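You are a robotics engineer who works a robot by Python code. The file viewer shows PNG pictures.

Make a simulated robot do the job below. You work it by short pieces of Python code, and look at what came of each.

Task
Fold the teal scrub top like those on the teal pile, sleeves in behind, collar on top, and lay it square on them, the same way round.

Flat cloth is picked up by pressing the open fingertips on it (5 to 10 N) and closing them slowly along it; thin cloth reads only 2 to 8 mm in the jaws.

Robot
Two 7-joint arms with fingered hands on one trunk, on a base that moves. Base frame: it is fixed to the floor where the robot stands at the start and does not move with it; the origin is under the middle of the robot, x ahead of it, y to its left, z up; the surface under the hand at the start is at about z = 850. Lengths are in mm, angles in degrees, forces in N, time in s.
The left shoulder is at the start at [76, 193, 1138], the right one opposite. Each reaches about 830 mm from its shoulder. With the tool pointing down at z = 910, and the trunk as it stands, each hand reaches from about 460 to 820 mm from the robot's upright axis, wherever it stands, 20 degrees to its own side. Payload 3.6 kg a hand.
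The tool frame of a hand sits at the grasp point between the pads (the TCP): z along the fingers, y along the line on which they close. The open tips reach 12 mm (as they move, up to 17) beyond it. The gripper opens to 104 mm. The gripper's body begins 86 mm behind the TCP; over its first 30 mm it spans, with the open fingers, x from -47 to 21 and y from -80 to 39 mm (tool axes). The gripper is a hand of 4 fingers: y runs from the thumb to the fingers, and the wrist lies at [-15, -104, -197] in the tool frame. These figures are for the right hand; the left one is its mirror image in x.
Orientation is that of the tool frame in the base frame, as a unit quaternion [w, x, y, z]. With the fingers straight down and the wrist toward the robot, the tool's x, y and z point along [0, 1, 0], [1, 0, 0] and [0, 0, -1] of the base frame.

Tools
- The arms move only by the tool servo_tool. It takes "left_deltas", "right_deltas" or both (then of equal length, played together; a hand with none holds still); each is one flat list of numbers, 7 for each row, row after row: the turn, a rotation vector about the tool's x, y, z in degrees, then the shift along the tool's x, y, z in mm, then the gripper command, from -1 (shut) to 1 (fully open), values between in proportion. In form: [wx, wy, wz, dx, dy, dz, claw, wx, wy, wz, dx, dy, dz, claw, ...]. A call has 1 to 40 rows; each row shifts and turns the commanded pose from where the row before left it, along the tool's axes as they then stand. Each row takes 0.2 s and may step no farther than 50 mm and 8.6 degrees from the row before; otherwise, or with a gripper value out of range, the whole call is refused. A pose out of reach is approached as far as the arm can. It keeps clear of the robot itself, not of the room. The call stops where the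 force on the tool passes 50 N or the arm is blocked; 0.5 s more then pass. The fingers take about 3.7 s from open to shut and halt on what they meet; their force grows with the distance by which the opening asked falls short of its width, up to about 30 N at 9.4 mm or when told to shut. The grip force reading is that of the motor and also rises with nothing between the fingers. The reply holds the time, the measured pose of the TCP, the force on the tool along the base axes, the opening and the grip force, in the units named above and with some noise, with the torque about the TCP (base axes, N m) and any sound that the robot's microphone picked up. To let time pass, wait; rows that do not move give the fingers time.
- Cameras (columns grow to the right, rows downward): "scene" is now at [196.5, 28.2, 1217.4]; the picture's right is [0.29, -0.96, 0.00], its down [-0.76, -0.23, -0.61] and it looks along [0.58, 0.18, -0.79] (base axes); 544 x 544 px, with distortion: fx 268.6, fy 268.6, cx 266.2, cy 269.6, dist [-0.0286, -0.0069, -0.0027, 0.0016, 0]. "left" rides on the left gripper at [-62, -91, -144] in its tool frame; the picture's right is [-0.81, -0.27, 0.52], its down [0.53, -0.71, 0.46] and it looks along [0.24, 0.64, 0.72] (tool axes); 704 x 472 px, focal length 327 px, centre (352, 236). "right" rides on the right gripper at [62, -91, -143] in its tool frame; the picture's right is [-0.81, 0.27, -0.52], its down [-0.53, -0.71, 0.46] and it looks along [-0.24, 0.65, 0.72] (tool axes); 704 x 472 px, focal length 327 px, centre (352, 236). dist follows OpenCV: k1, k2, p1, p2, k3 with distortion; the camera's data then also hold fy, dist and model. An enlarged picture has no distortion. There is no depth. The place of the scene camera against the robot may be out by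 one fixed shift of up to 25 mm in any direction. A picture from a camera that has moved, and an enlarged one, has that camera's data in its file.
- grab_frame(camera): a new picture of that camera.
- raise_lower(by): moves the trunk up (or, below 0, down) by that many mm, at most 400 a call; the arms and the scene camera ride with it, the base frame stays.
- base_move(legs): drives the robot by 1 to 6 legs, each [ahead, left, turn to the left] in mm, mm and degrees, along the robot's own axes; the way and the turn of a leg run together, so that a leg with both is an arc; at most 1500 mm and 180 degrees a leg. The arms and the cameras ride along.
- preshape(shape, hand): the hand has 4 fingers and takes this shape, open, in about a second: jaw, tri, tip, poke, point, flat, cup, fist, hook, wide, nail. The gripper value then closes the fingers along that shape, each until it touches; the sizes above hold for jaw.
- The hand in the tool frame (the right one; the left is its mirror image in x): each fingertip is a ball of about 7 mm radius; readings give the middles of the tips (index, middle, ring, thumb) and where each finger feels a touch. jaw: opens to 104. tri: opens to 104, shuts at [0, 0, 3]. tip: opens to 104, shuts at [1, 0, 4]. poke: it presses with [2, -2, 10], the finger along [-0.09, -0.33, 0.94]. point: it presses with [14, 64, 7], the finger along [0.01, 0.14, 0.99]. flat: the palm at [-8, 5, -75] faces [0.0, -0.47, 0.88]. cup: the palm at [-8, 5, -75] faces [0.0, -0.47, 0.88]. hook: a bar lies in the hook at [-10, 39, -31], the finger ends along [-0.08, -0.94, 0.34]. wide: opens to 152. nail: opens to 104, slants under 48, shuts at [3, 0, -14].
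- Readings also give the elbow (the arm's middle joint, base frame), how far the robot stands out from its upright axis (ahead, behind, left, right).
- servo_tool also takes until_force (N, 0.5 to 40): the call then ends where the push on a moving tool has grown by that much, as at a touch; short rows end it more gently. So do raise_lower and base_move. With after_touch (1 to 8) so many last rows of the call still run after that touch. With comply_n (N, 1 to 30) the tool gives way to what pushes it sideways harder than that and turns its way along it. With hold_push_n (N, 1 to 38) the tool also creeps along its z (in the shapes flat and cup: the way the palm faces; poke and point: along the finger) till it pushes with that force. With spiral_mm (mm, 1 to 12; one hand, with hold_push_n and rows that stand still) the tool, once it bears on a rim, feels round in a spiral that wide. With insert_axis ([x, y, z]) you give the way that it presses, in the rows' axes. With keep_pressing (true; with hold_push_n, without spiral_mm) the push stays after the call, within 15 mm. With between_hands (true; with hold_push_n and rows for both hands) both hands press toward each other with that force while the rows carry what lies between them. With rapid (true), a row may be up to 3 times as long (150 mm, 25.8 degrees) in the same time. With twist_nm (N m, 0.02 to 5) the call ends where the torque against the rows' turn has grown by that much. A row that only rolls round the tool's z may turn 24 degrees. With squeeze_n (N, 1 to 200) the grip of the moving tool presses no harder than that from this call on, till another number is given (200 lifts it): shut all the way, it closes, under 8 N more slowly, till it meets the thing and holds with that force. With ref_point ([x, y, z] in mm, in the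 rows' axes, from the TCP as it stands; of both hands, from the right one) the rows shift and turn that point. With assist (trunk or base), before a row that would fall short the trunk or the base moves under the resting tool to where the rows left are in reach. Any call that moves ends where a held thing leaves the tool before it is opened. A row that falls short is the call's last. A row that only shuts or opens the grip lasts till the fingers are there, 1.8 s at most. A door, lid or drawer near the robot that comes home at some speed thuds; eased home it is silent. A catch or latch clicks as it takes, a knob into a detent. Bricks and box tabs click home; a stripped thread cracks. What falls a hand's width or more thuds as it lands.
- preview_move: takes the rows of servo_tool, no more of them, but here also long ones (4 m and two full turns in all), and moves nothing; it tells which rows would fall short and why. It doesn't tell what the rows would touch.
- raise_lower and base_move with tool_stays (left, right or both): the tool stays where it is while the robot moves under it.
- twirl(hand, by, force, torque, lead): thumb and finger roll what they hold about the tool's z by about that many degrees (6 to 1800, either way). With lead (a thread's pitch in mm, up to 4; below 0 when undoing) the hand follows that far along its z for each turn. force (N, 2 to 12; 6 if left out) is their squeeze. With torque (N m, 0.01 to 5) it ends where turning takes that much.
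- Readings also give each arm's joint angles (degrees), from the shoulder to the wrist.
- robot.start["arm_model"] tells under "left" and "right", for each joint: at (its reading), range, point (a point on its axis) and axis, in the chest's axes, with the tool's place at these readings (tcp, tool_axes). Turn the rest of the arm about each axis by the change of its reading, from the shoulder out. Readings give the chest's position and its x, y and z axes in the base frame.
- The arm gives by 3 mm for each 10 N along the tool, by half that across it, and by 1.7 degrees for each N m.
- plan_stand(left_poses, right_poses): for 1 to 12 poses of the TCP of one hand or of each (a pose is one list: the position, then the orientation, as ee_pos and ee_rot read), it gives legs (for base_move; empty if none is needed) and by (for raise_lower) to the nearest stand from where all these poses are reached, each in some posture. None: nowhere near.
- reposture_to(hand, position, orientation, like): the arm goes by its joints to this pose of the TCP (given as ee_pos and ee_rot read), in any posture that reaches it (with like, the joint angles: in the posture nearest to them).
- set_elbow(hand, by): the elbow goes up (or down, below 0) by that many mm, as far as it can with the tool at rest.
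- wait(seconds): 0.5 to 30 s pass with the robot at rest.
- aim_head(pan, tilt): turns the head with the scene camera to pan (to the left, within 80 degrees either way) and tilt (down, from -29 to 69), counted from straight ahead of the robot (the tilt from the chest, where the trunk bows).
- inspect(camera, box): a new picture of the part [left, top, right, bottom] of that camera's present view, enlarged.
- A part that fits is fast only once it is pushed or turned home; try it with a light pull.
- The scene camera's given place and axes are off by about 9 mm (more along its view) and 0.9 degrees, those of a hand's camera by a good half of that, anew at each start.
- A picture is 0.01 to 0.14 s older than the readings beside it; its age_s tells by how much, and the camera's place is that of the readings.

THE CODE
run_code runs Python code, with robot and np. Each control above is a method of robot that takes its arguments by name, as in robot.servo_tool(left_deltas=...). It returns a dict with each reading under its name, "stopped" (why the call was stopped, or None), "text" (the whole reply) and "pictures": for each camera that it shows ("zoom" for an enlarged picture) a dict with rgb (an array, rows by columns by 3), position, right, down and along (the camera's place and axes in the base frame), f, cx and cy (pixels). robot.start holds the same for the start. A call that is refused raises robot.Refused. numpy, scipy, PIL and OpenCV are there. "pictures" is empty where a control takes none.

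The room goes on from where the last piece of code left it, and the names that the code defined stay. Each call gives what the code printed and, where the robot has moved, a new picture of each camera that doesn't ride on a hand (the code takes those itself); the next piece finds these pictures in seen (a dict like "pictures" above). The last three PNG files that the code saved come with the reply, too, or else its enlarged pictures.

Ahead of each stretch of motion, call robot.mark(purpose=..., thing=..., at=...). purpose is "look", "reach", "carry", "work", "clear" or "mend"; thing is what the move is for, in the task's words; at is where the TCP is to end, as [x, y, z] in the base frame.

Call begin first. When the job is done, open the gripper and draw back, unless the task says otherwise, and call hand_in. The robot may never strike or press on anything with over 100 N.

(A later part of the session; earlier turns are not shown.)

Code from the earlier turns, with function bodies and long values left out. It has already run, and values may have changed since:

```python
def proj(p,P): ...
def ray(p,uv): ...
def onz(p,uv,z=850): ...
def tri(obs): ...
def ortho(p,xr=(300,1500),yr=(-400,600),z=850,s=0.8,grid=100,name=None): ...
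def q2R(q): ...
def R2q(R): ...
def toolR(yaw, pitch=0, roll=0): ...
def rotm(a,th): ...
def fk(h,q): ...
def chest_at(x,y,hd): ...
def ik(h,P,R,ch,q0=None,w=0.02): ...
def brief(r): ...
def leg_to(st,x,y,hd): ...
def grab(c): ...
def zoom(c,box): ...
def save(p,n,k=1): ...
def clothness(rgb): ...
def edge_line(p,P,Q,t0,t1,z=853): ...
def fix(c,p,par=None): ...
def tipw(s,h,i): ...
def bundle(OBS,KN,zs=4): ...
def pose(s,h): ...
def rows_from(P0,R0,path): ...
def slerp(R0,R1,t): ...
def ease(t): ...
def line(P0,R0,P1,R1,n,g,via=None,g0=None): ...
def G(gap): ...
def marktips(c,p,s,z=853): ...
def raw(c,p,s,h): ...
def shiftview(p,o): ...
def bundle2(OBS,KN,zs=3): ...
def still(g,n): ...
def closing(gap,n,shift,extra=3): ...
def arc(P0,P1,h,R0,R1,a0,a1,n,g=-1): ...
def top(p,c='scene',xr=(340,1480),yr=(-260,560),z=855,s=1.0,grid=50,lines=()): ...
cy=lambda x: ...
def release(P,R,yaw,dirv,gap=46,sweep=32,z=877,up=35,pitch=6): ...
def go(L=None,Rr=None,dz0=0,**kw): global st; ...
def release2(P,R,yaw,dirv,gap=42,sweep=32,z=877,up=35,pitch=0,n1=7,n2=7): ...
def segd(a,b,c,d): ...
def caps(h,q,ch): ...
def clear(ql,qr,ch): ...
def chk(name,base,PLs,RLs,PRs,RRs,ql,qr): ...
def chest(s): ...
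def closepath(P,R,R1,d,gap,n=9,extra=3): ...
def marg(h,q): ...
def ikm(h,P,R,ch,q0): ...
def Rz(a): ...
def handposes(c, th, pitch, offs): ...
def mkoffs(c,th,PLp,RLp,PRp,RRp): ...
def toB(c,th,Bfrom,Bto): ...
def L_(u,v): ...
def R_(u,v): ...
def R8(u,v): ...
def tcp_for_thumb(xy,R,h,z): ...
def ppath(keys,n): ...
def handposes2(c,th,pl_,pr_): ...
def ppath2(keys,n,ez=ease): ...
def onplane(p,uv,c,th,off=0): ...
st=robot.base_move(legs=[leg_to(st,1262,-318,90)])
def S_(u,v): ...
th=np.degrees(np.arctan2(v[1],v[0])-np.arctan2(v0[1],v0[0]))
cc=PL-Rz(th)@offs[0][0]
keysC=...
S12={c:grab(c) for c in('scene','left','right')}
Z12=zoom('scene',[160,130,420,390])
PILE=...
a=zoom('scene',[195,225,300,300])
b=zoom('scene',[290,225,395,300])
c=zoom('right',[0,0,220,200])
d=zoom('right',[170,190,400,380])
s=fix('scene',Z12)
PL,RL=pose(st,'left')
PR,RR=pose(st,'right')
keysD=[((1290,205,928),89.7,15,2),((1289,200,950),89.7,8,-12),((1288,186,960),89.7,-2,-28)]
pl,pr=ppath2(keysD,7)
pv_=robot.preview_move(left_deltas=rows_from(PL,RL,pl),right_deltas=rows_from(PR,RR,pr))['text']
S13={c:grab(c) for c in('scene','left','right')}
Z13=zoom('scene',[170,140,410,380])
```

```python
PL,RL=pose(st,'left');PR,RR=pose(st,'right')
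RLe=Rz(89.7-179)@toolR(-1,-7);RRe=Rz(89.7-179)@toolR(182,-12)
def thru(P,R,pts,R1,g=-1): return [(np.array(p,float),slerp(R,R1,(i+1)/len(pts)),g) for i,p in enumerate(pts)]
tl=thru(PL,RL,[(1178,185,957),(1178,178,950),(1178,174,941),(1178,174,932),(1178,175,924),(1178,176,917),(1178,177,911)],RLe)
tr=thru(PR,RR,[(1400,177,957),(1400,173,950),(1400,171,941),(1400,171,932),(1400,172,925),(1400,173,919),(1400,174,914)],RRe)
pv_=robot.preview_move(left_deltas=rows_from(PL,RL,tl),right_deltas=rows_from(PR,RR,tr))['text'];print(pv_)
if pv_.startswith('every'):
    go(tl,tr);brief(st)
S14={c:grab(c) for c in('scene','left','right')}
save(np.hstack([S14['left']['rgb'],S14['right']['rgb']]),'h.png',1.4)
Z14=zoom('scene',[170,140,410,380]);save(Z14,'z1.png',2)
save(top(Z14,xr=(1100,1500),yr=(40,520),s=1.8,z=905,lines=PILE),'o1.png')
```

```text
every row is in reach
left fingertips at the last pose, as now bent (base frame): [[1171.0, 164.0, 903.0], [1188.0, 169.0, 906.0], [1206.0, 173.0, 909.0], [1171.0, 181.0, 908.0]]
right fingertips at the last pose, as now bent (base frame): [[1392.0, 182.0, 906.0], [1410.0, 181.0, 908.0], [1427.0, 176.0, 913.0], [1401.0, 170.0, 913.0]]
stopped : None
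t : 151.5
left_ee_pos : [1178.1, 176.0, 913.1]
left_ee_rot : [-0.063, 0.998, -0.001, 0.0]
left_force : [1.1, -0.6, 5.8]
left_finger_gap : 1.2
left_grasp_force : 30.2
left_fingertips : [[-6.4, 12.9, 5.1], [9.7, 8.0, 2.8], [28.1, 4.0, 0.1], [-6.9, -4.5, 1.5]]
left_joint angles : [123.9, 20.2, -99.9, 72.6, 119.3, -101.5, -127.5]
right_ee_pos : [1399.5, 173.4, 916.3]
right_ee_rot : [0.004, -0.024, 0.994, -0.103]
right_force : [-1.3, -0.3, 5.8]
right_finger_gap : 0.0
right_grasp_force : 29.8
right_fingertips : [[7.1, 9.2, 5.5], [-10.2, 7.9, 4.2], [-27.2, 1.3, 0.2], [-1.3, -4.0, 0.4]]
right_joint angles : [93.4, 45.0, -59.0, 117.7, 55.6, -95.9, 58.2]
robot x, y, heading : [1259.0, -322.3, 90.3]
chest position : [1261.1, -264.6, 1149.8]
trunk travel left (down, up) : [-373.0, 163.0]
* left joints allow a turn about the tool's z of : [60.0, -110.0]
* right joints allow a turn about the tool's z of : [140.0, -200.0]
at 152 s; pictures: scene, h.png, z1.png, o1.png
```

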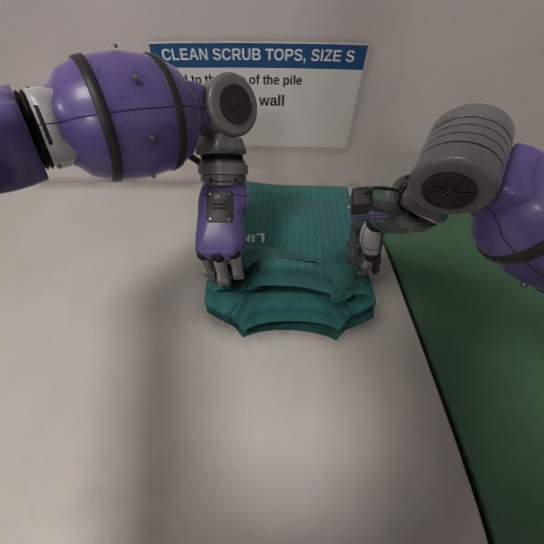

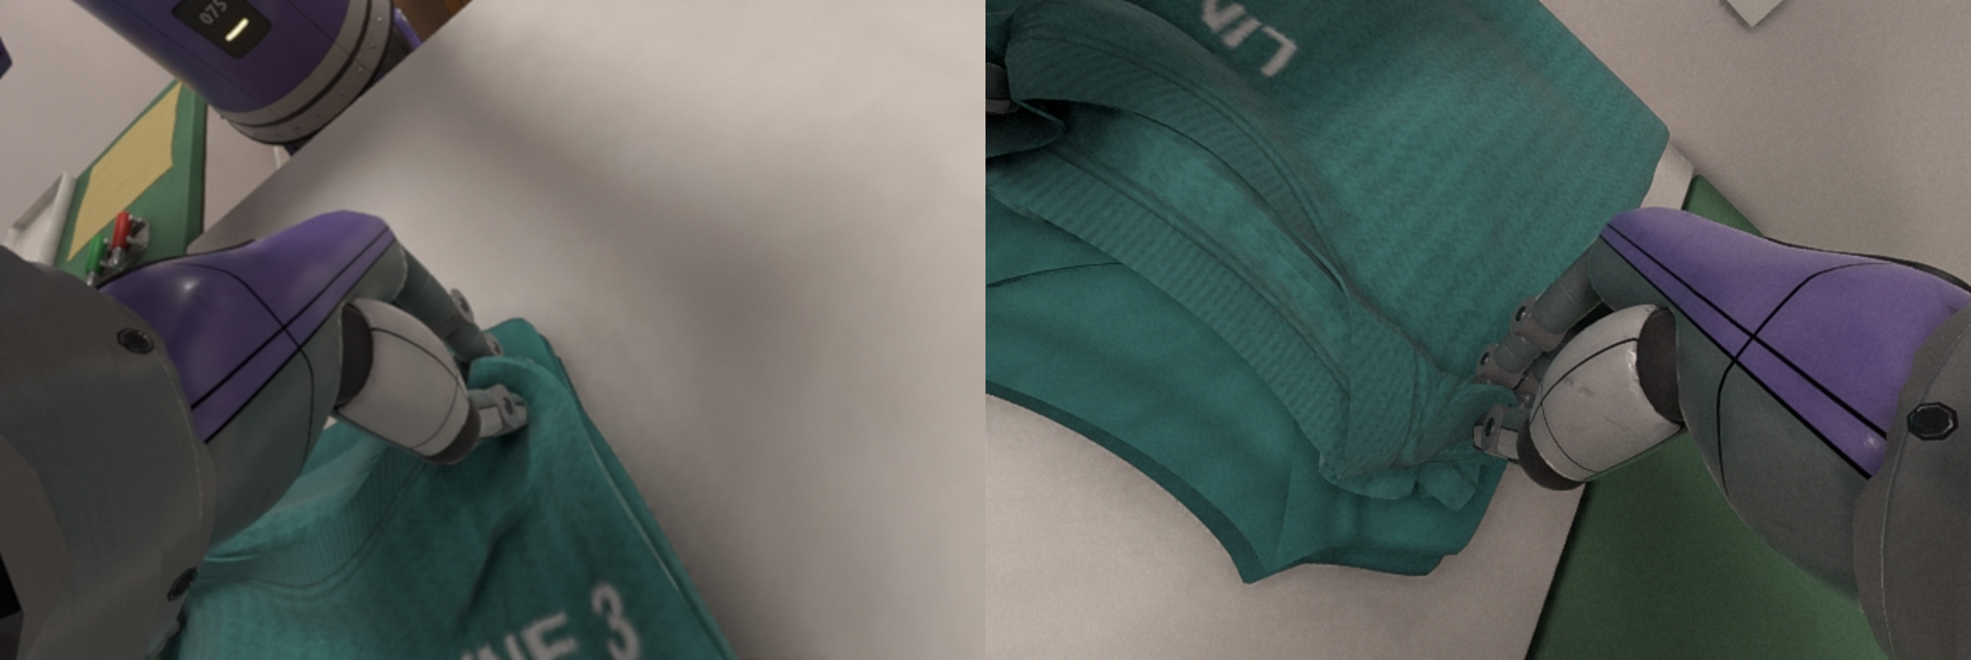

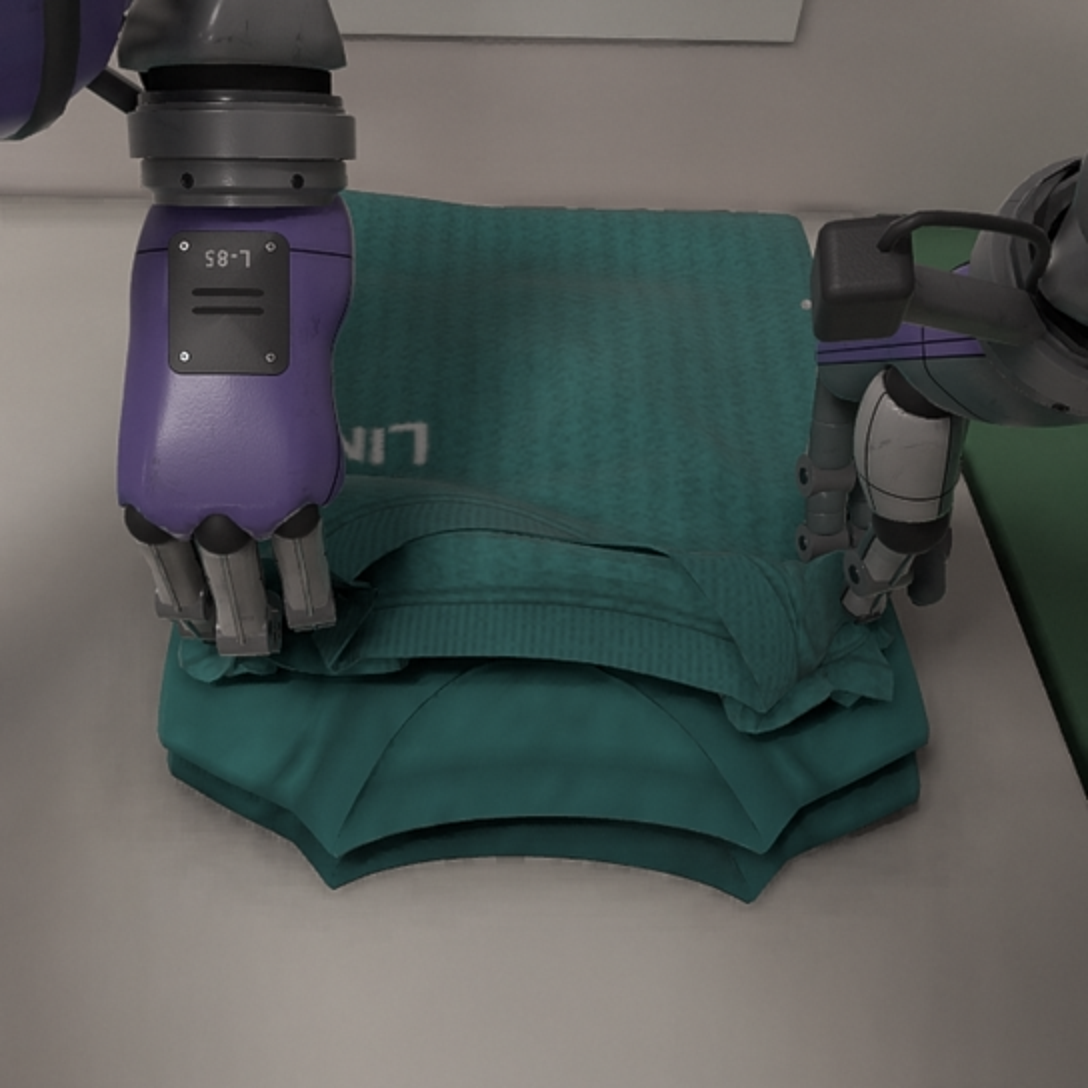

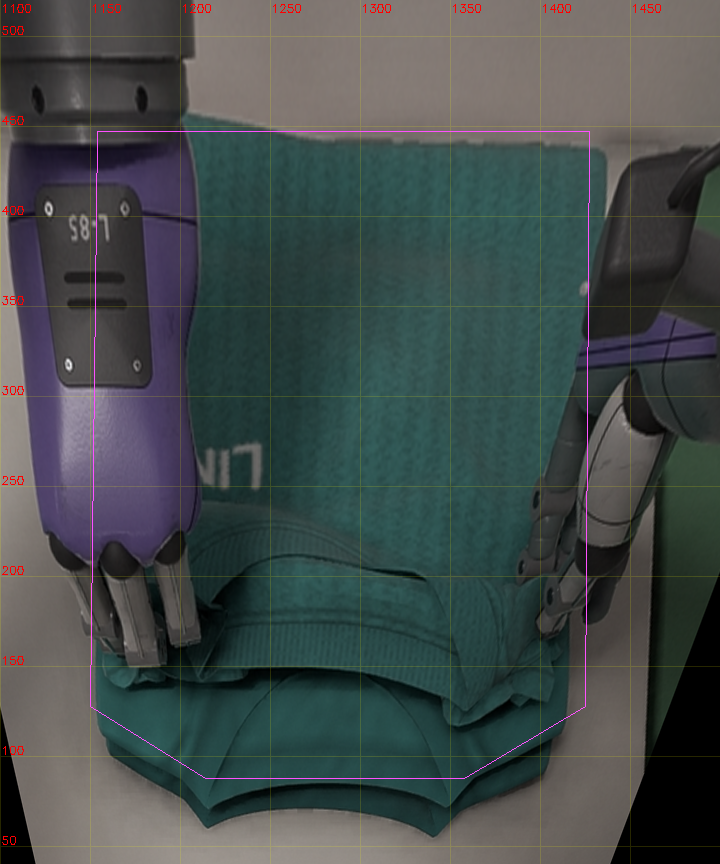

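```python
robot.mark(purpose='clear',thing='folded teal scrub top on the teal pile',at=[1178,135,965])
PL,RL=pose(st,'left');PR,RR=pose(st,'right')
RLf=Rz(89.7-179)@toolR(-1,-8);RRf=Rz(89.7-179)@toolR(182,8)
n=10;tl=[];tr=[]
for i in range(1,n+1):
    t=i/n;g=G(50*min(1,(i+0.7)/n))
    tl.append((PL+[0,-29*t,-3.5*t*t],slerp(RL,RLf,t),g))
    tr.append((PR+[0,-22*t,-5.5*t],slerp(RR,RRf,min(1,1.5*t)),g))
for dy,dz in((-3,2),(-6,10),(-8,25),(-10,42),(-11,55)):
    tl.append((tl[n-1][0]+[0,dy,dz],slerp(RLf,Rz(89.7-179)@toolR(-1,-16),dz/55),G(50)));tr.append((tr[n-1][0]+[0,dy,dz],slerp(RRf,Rz(89.7-179)@toolR(182,0),dz/55),G(50)))
pv_=robot.preview_move(left_deltas=rows_from(PL,RL,tl),right_deltas=rows_from(PR,RR,tr))['text'];print(pv_)
if pv_.startswith('every'):
    go(tl,tr,dz0=1.0);brief(st)
S15={c:grab(c) for c in('scene','left','right')}
save(np.hstack([S15['left']['rgb'],S15['right']['rgb']]),'h.png',1.4)
Z15=zoom('scene',[170,140,410,380]);save(Z15,'z1.png',2)
save(top(Z15,xr=(1100,1500),yr=(40,520),s=1.8,z=905,lines=PILE),'o1.png')
```

```text
every row is in reach
left fingertips at the last pose, as now bent (base frame): [[1171.0, 126.0, 953.0], [1188.0, 130.0, 956.0], [1206.0, 133.0, 960.0], [1171.0, 141.0, 961.0]]
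right fingertips at the last pose, as now bent (base frame): [[1393.0, 150.0, 958.0], [1411.0, 148.0, 959.0], [1427.0, 142.0, 963.0], [1403.0, 137.0, 962.0]]
stopped : None
t : 155.6
left_ee_pos : [1177.5, 137.0, 962.6]
left_ee_rot : [-0.139, 0.99, -0.001, -0.002]
left_force : [0.1, 0.1, -0.3]
left_finger_gap : 49.2
left_grasp_force : 0.1
left_fingertips : [[-7.1, 31.3, 3.8], [10.9, 32.2, 4.3], [28.3, 31.7, -0.1], [-0.8, -33.2, 4.1]]
left_joint angles : [131.7, 28.5, -98.1, 94.8, 118.8, -95.6, -114.5]
right_ee_pos : [1400.3, 140.8, 964.0]
right_ee_rot : [0.0, -0.024, 1.0, -0.002]
right_force : [-0.2, -0.1, -0.1]
right_finger_gap : 48.8
right_grasp_force : 0.1
right_fingertips : [[5.9, 32.0, 5.0], [-10.7, 31.9, 3.6], [-26.9, 32.1, -0.1], [0.1, -33.1, 3.3]]
right_joint angles : [94.4, 50.7, -55.8, 134.6, 51.8, -98.6, 66.5]
robot x, y, heading : [1259.0, -322.3, 90.3]
chest position : [1261.1, -263.3, 1149.7]
trunk travel left (down, up) : [-373.0, 163.0]
* left joints allow a turn about the tool's z of : [80.0, -250.0]
* right joints allow a turn about the tool's z of : [100.0, -230.0]
at 156 s; pictures: scene, h.png, z1.png, o1.png
```

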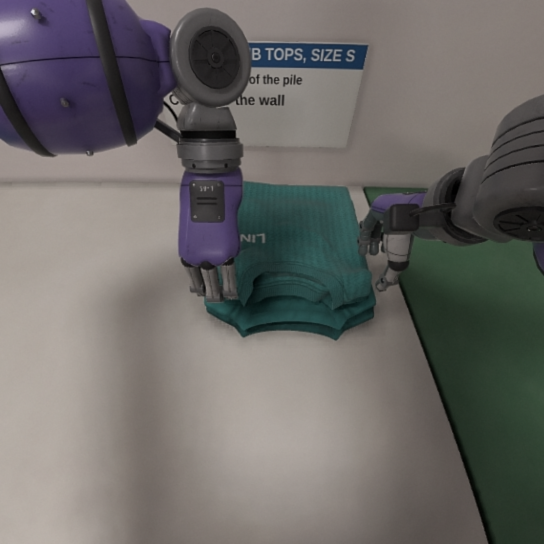

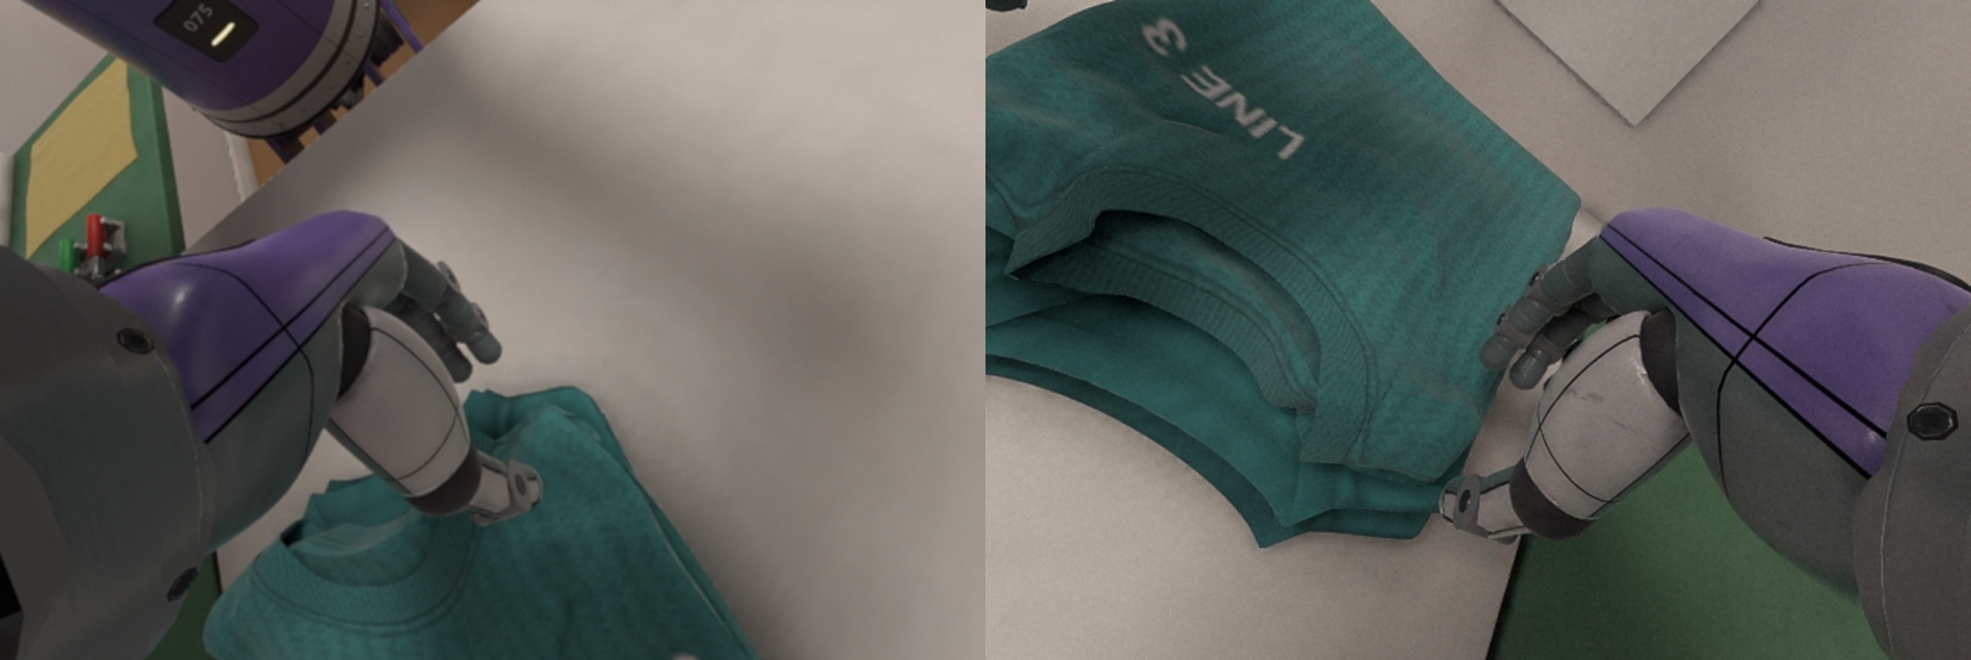

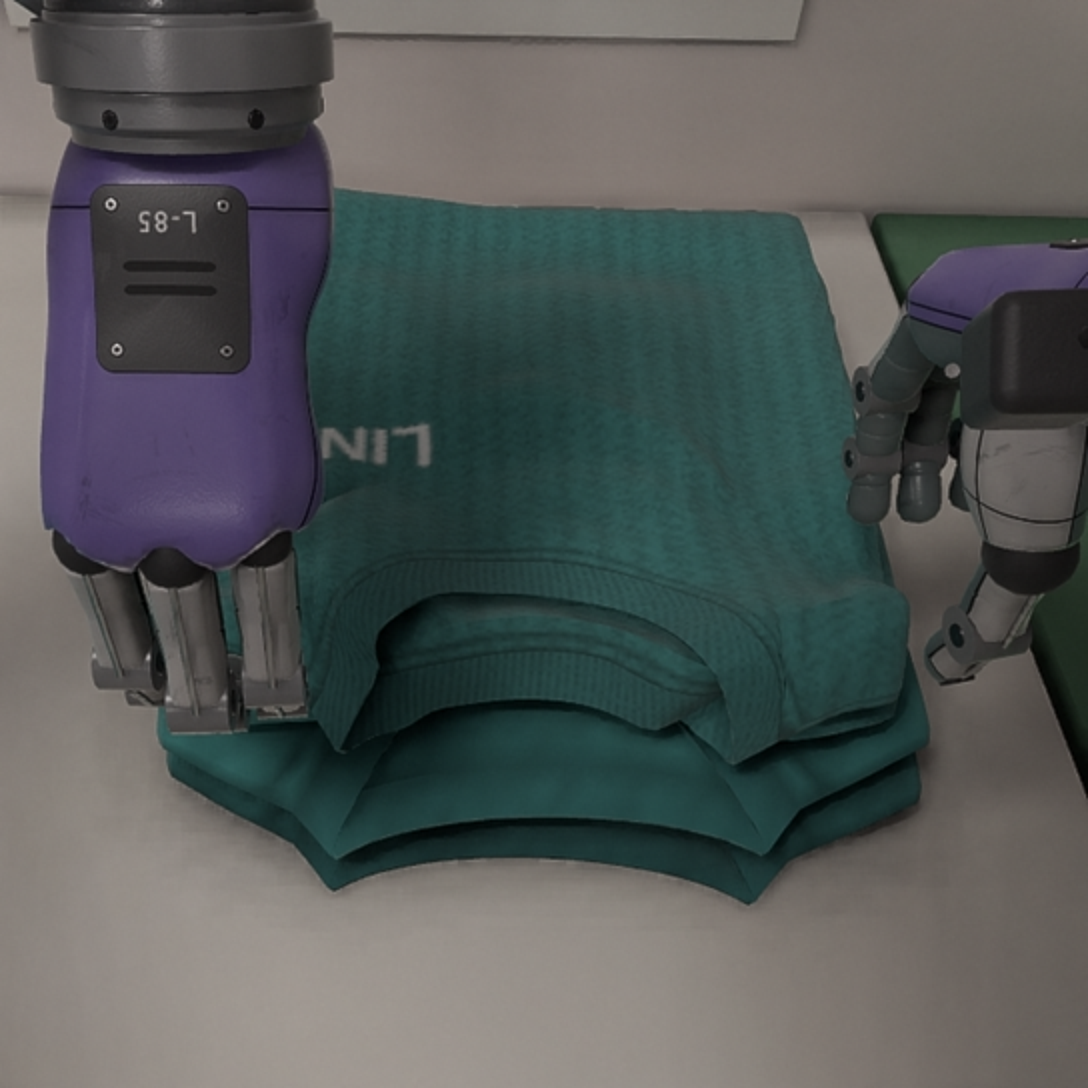

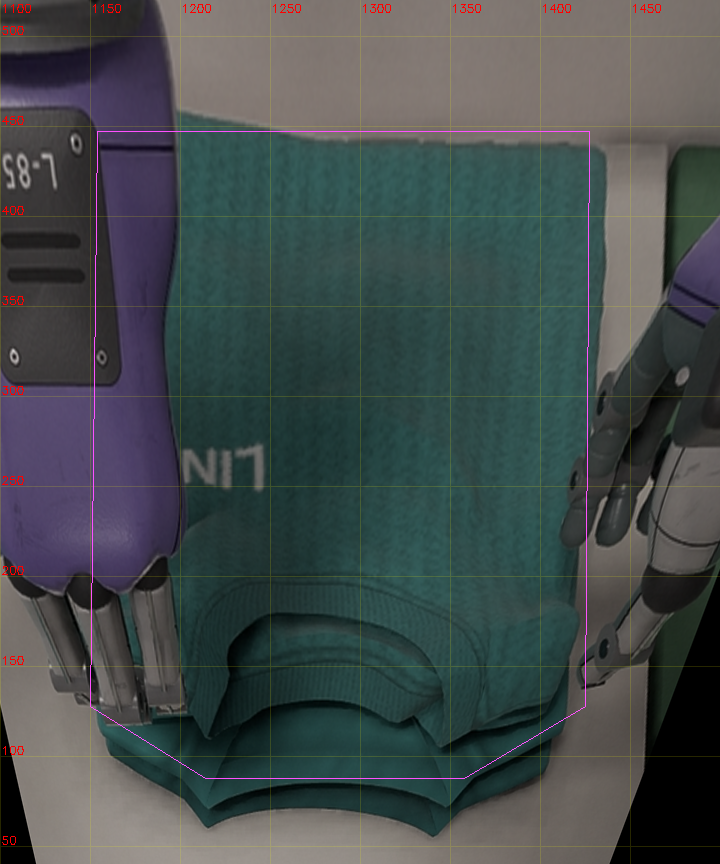

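```python
robot.mark(purpose='clear',thing='folded teal scrub top on the teal pile',at=[1060,130,1030])
PL,RL=pose(st,'left');PR,RR=pose(st,'right')
tl=line(PL,RL,[1060,130,1030],toolR(30),19,1,via=[1150,135,1025],g0=G(50));tr=line(PR,RR,[1490,150,1030],toolR(92),19,1,via=[1420,145,1020],g0=G(50))
pv_=robot.preview_move(left_deltas=rows_from(PL,RL,tl),right_deltas=rows_from(PR,RR,tr))['text'];print(pv_)
if pv_.startswith('every'):
    go(tl,tr);brief(st)
S16={c:grab(c) for c in('scene','left','right')}
save(np.hstack([S16['left']['rgb'],S16['right']['rgb']]),'h.png',1.4)
Z16=zoom('scene',[185,150,395,360]);save(Z16,'z1.png',2)
save(top(Z16,xr=(1100,1500),yr=(40,520),s=1.8,z=905,lines=PILE),'o1.png')
```

```text
every row is in reach
left fingertips at the last pose, as now bent (base frame): [[1091.0, 141.0, 1026.0], [1082.0, 156.0, 1026.0], [1074.0, 170.0, 1029.0], [1031.0, 114.0, 1026.0]]
right fingertips at the last pose, as now bent (base frame): [[1483.0, 182.0, 1026.0], [1500.0, 182.0, 1026.0], [1516.0, 183.0, 1030.0], [1491.0, 117.0, 1027.0]]
stopped : None
t : 159.9
left_ee_pos : [1059.8, 130.7, 1029.7]
left_ee_rot : [0.003, 0.501, 0.866, 0.0]
left_force : [-0.4, 0.5, -1.0]
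left_finger_gap : 102.0
left_grasp_force : 0.0
left_fingertips : [[-5.8, 59.1, 2.7], [11.0, 58.7, 3.5], [28.2, 58.9, 0.9], [0.3, -59.7, 1.7]]
left_joint angles : [145.5, 71.6, -102.7, 116.4, 113.1, -61.0, -17.8]
right_ee_pos : [1490.5, 149.3, 1030.5]
right_ee_rot : [-0.001, -0.02, 1.0, -0.002]
right_force : [0.2, -0.1, -0.1]
right_finger_gap : 95.2
right_grasp_force : 0.1
right_fingertips : [[7.4, 59.5, 3.1], [-10.7, 59.0, 4.1], [-28.0, 59.9, 1.3], [-0.1, -58.5, 0.8]]
right_joint angles : [97.4, 64.6, -43.9, 129.4, 67.3, -94.5, 52.1]
robot x, y, heading : [1259.0, -322.3, 90.3]
chest position : [1261.1, -263.5, 1149.5]
trunk travel left (down, up) : [-373.0, 163.0]
* left joints allow a turn about the tool's z of : [160.0, -190.0]
* right joints allow a turn about the tool's z of : [140.0, -210.0]
at 163 s; pictures: scene, h.png, z1.png, o1.png
```

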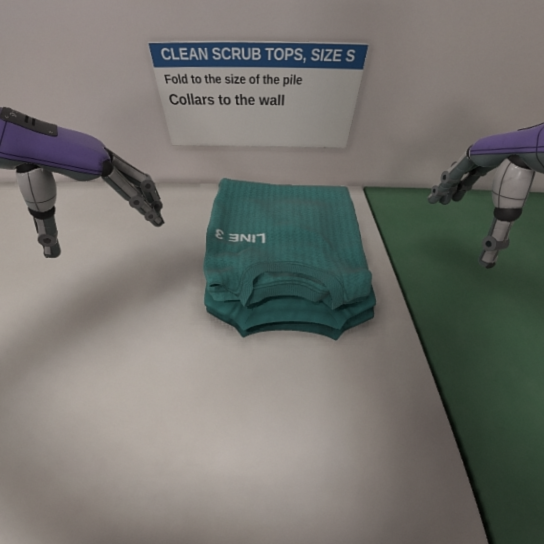

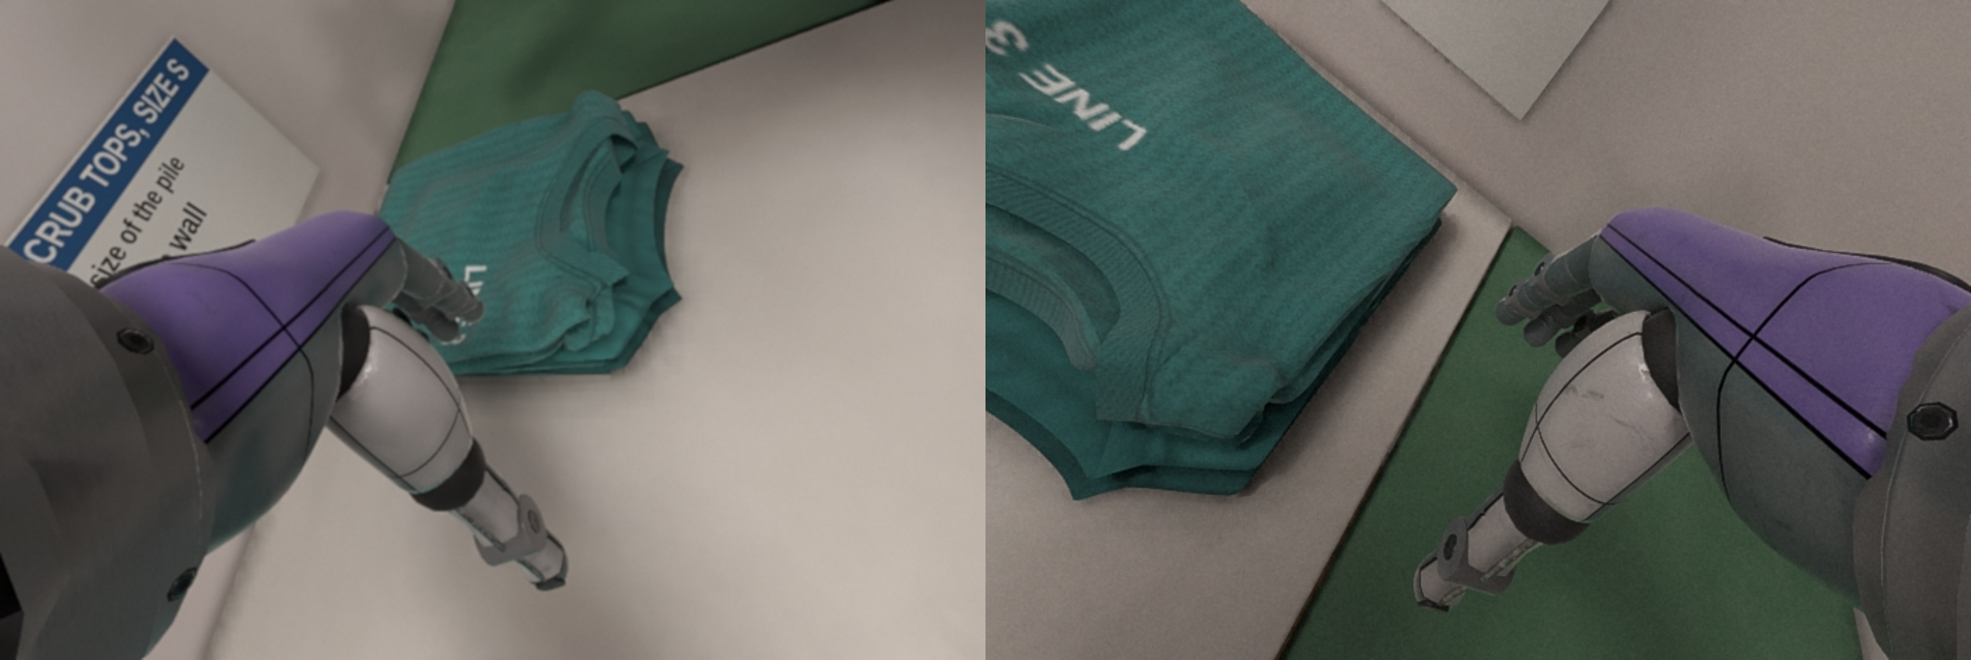

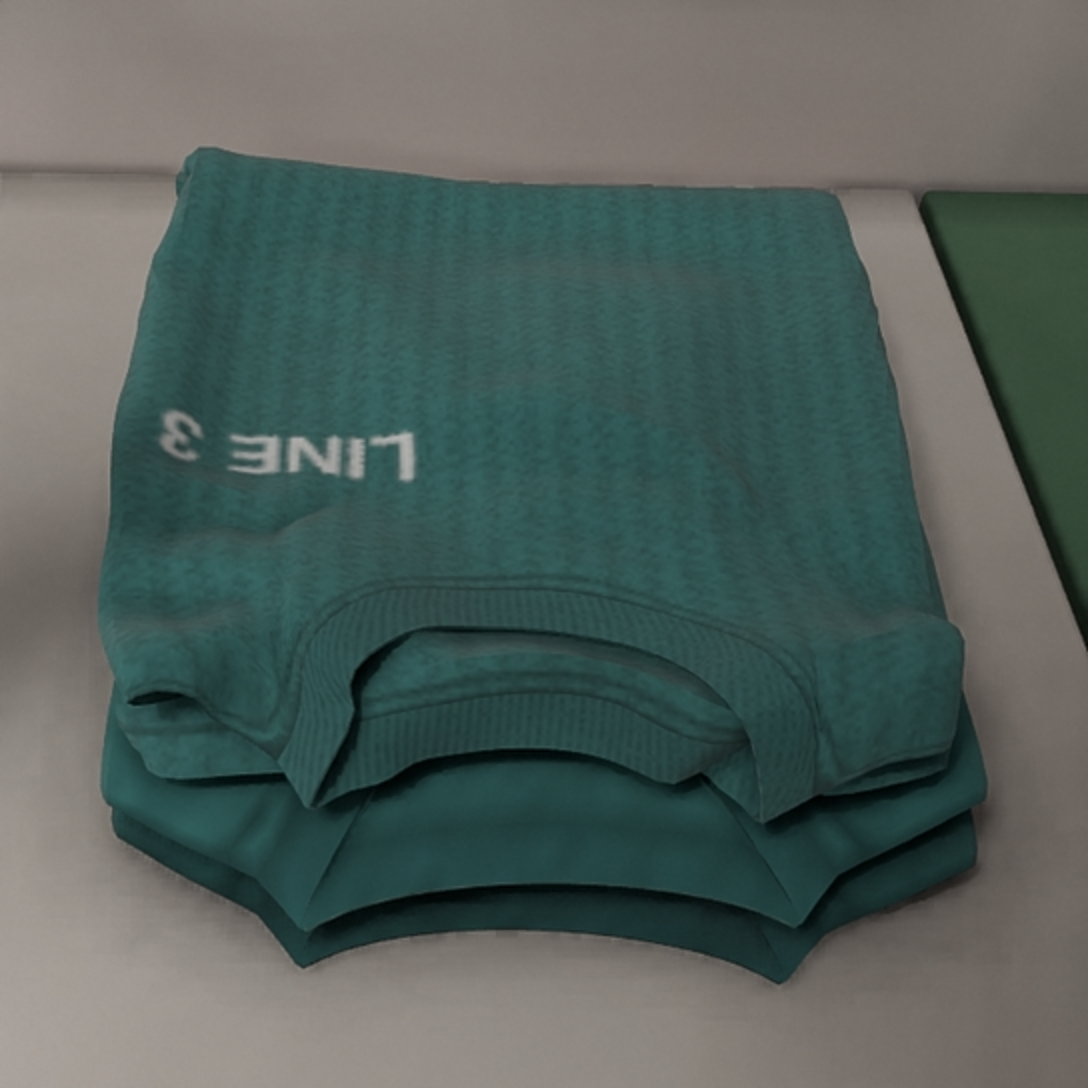

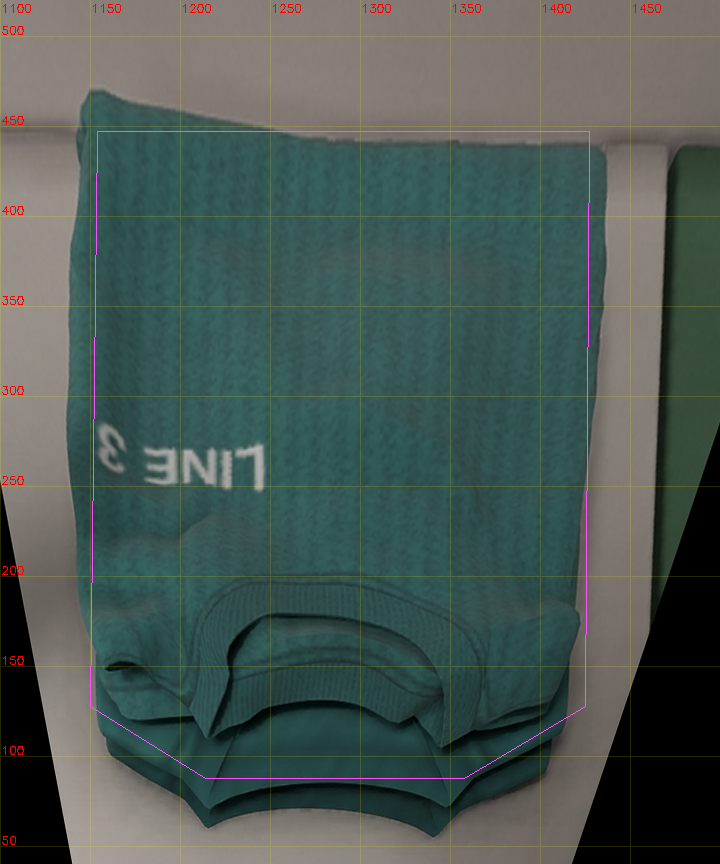

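```python
s=fix('scene',Z16);lp=fix('left',S16['left']);rp=fix('right',S16['right'])
def S_(u,v): return (s,np.array([u,v])/2)
for nm,obs in [('tip E',[S_(763,822),R_(1098,418)]),('tip W',[S_(313,808),L_(628,275)]),('logo L',[S_(412,435),R_(1146,124)]),('rear E',[S_(835,193),R_(1456,187)]),
               ('sh E',[S_(948,745),R_(1237,438)]),('sh E bump',[S_(958,628),R_(1280,378)]),('hem W',[S_(155,775),L_(610,335)]),('3',[S_(182,435),R_(1005,38)]),('pile tip E',[S_(798,928),R_(1088,478)]),('pile tip W',[S_(308,932),L_(674,287)])]:
    X,res=tri(obs);print(nm,np.round(X,1),res)
a=zoom('left',[300,50,500,290]);b=zoom('right',[0,80,360,380])
save(np.hstack([a['rgb'],b['rgb']]),'z2.png',1.4)
```

```text
tip E [1350.4  117.4  887.8] [array([-1.5, -2.1]), array([-0.2,  2.2])]
tip W [1216.4  119.   893.9] [array([ 1. , -2.9]), array([1.5, 0.7])]
logo L [1245.4  272.9  908.2] [array([-1.3, -4.9]), array([-1. ,  4.1])]
rear E [1425.9  407.1  923.8] [array([-0.2, -1.5]), array([-0.4,  1. ])]
sh E [1409.8  139.   897.1] [array([-1.3, -1.6]), array([-0. ,  1.6])]
sh E bump [1411.2  166.9  923. ] [array([-3.2, -4.7]), array([-0.4,  4.5])]
hem W [1167.6  131.9  891.4] [array([ 0.7, -1.8]), array([1. , 0.5])]
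3 [1163.5  266.   911. ] [array([-0.6, -2.3]), array([-0.4,  2.1])]
pile tip E [1361.8   95.9  863.2] [array([-2.5, -3. ]), array([-0.3,  3.2])]
pile tip W [1215.1   90.8  870.3] [array([ 1.1, -2.7]), array([1.5, 0.6])]
at 166 s; pictures: z2.png
```

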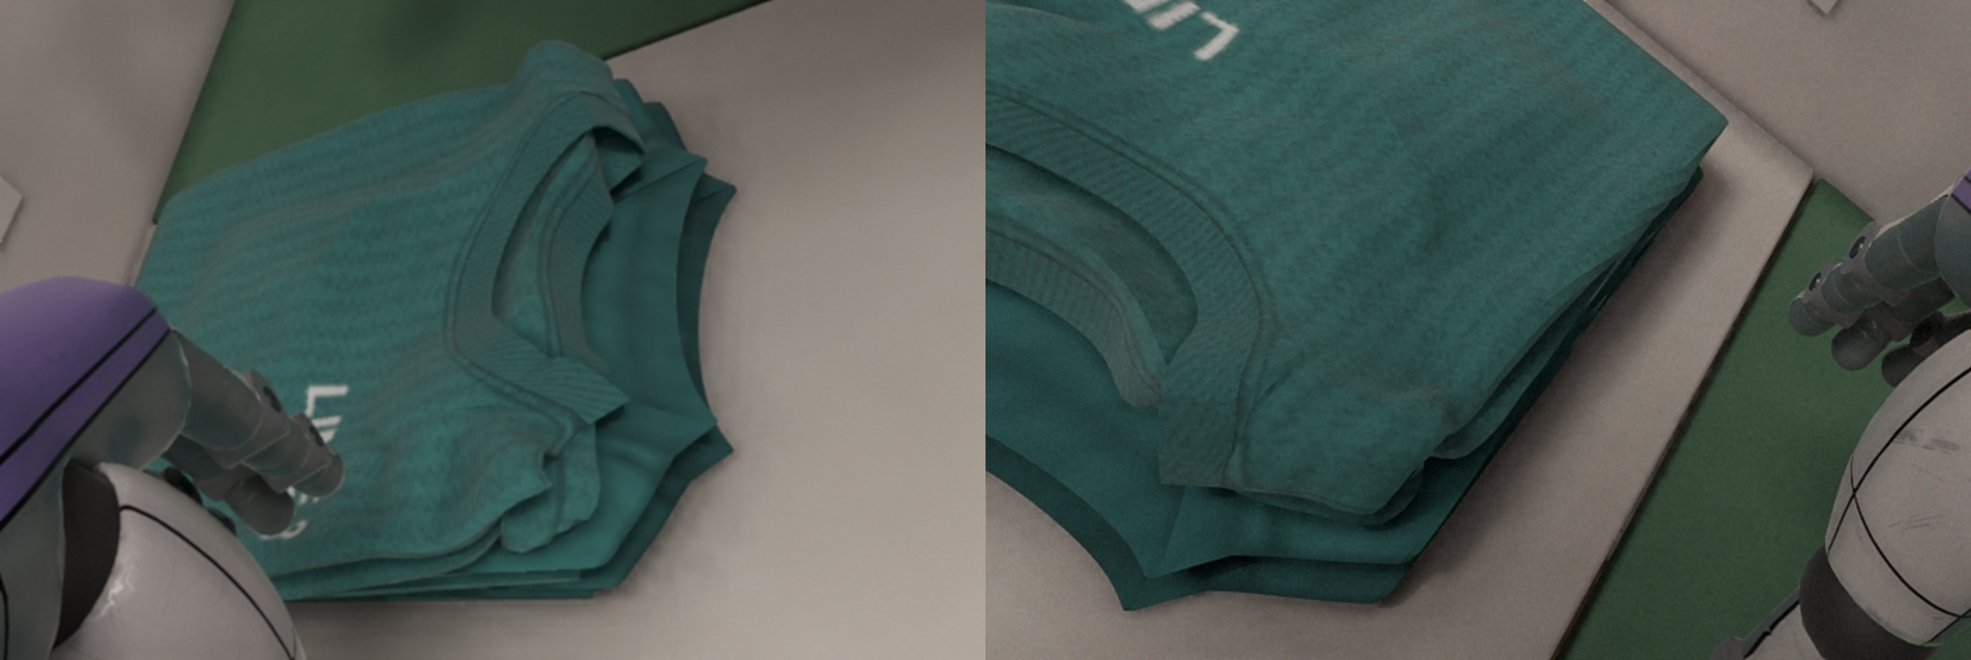

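```python
robot.mark(purpose='work',thing='smooth the collar end of the teal scrub top on the pile',at=[1194,180,912])
PL,RL=pose(st,'left');PR,RR=pose(st,'right')
RLs=toolR(86,1);RRs=toolR(92,1)
TL=np.array([1196,193,936.]);TR=np.array([1384,187,936.])
tl=line(PL,RL,TL,RLs,11,G(74),via=[1175,188,1020]);tr=line(PR,RR,TR,RRs,11,G(74),via=[1400,182,1020])
pv_=robot.preview_move(left_deltas=rows_from(PL,RL,tl+[(TL+[0,-15,-30],RLs,0)]),right_deltas=rows_from(PR,RR,tr+[(TR+[0,-15,-30],RRs,0)]))['text'];print(pv_)
if pv_.startswith('every'):
    go(tl,tr);print(st['stopped'],st['left_ee_pos'],st['right_ee_pos'],st['left_force'],st['right_force'])
    S17={c:grab(c) for c in('scene','left','right')}
    save(np.hstack([marktips('left',S17['left'],st,903),marktips('right',S17['right'],st,903)]),'h.png',1.4)
```

```text
every row is in reach
left fingertips at the last pose, as now bent (base frame): [[1206.0, 236.0, 904.0], [1189.0, 237.0, 903.0], [1172.0, 238.0, 906.0], [1192.0, 118.0, 902.0]]
right fingertips at the last pose, as now bent (base frame): [[1375.0, 233.0, 904.0], [1393.0, 233.0, 903.0], [1410.0, 235.0, 906.0], [1386.0, 115.0, 903.0]]
None [1196.4, 192.2, 936.0] [1384.5, 188.3, 935.5] [-0.2, 0.2, -0.4] [0.1, -0.4, 0.3]
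at 169 s; pictures: scene, h.png
```

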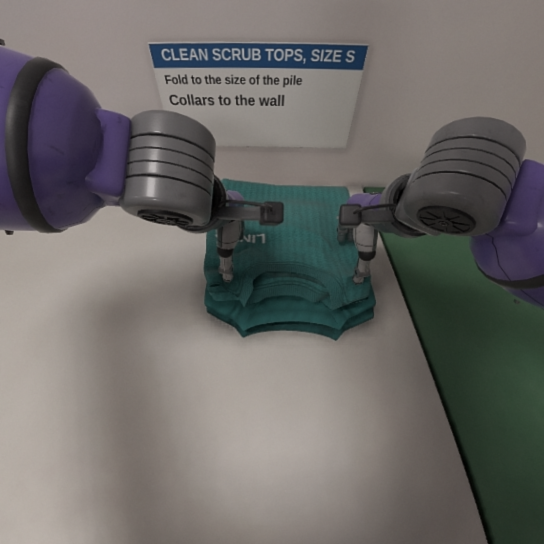

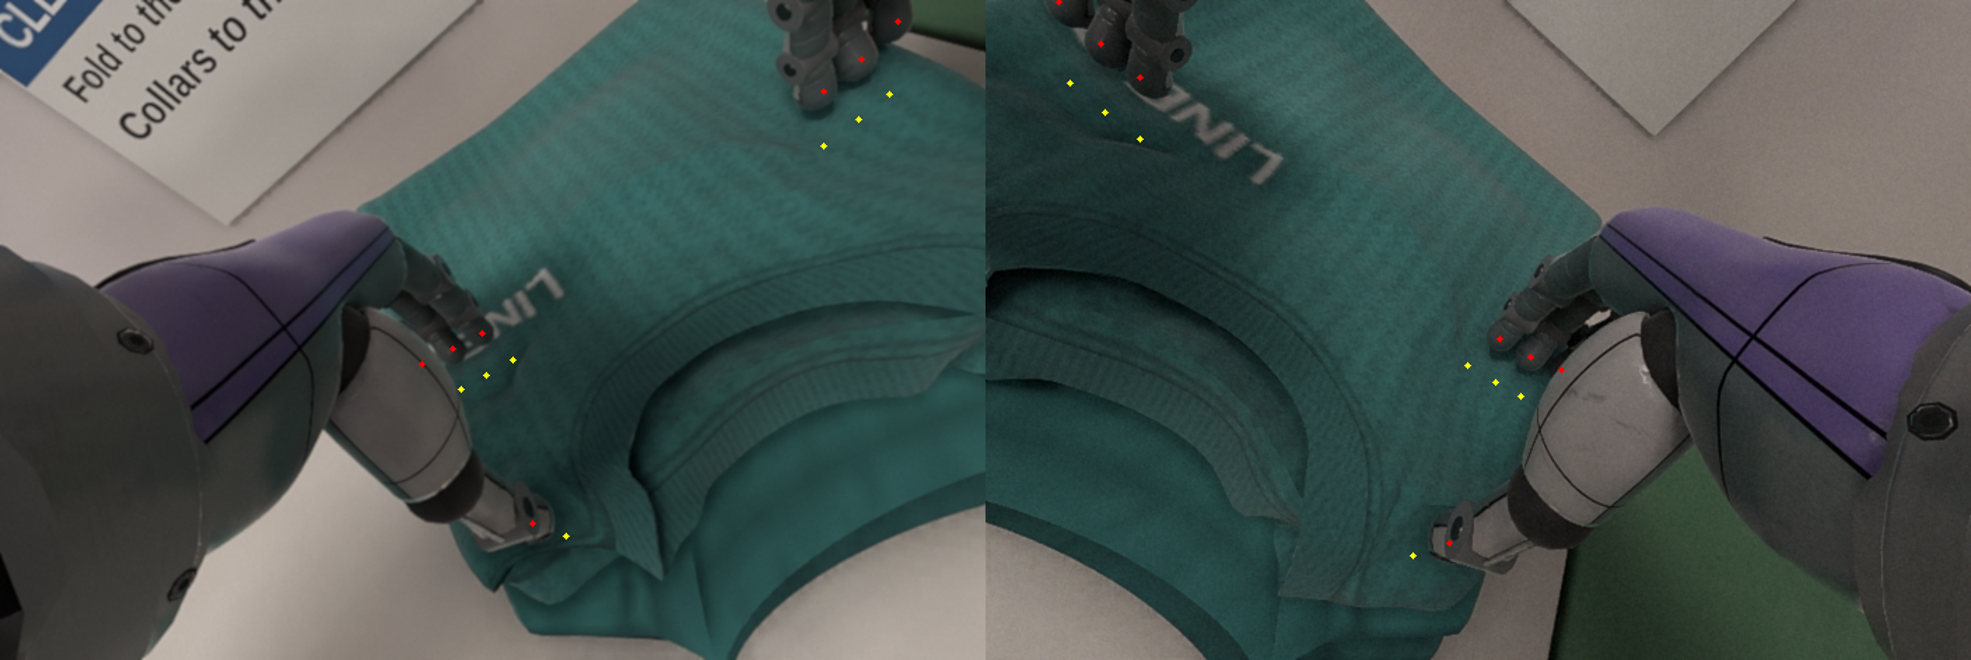

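```python
PL,RL=pose(st,'left');PR,RR=pose(st,'right')
go(line(PL,RL,[1195,197,918],RLs,2,G(74)),line(PR,RR,[1384,187,918],RRs,2,G(74)))
print(st['left_force'],st['right_force'])
st=robot.servo_tool(left_deltas=still(G(74),7),right_deltas=still(G(74),7),hold_push_n=5)
print(st['left_ee_pos'],st['right_ee_pos'],st['left_force'],st['right_force'],st['left_wrist_torque'],st['right_wrist_torque'])
a=zoom('left',[300,200,520,440]);b=zoom('right',[180,200,400,440])
save(np.hstack([a['rgb'],b['rgb']]),'z1.png',1.3)
```

```text
[-0.1, 0.1, 0.2] [0.2, 0.0, 0.6]
[1194.0, 197.2, 909.3] [1383.6, 187.7, 913.0] [-0.1, -0.1, 2.5] [-0.1, -0.1, 2.4] [0.03, 0.01, 0.0] [-0.01, 0.0, 0.01]
at 172 s; pictures: scene, z1.png
```

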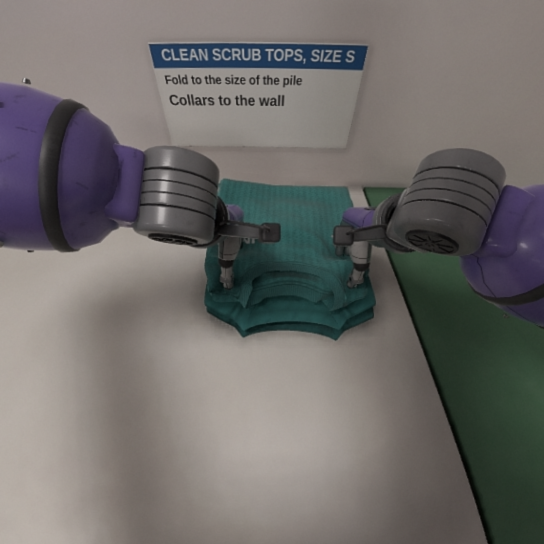

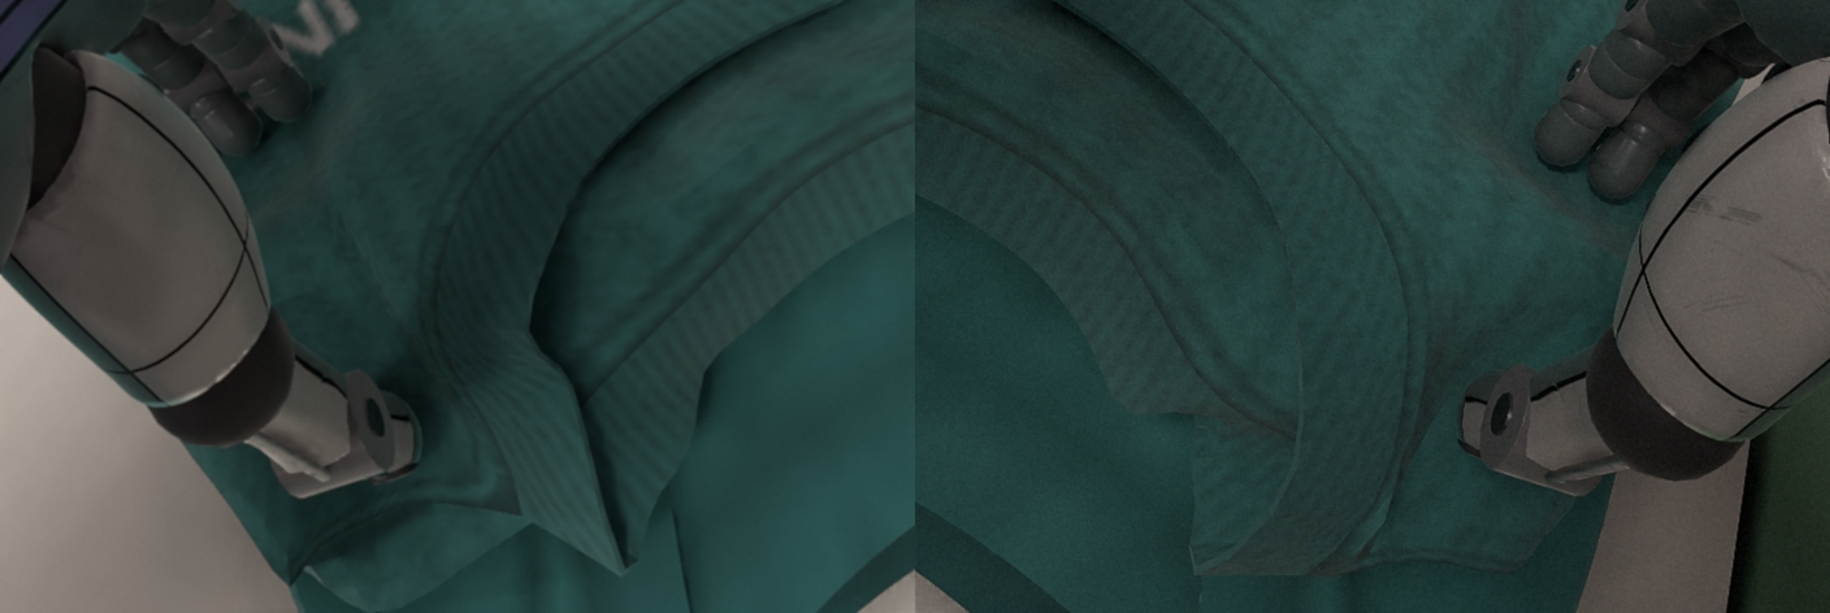

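```python
import inspect as I
print(pose(st,'left')[0],pose(st,'right')[0])
Z=zoom('scene',[165,130,415,380]); save(Z,'z.png',1)
```

```text
[1194.   197.2  909.3] [1383.6  187.7  913. ]
at 172 s; pictures: z.png
```

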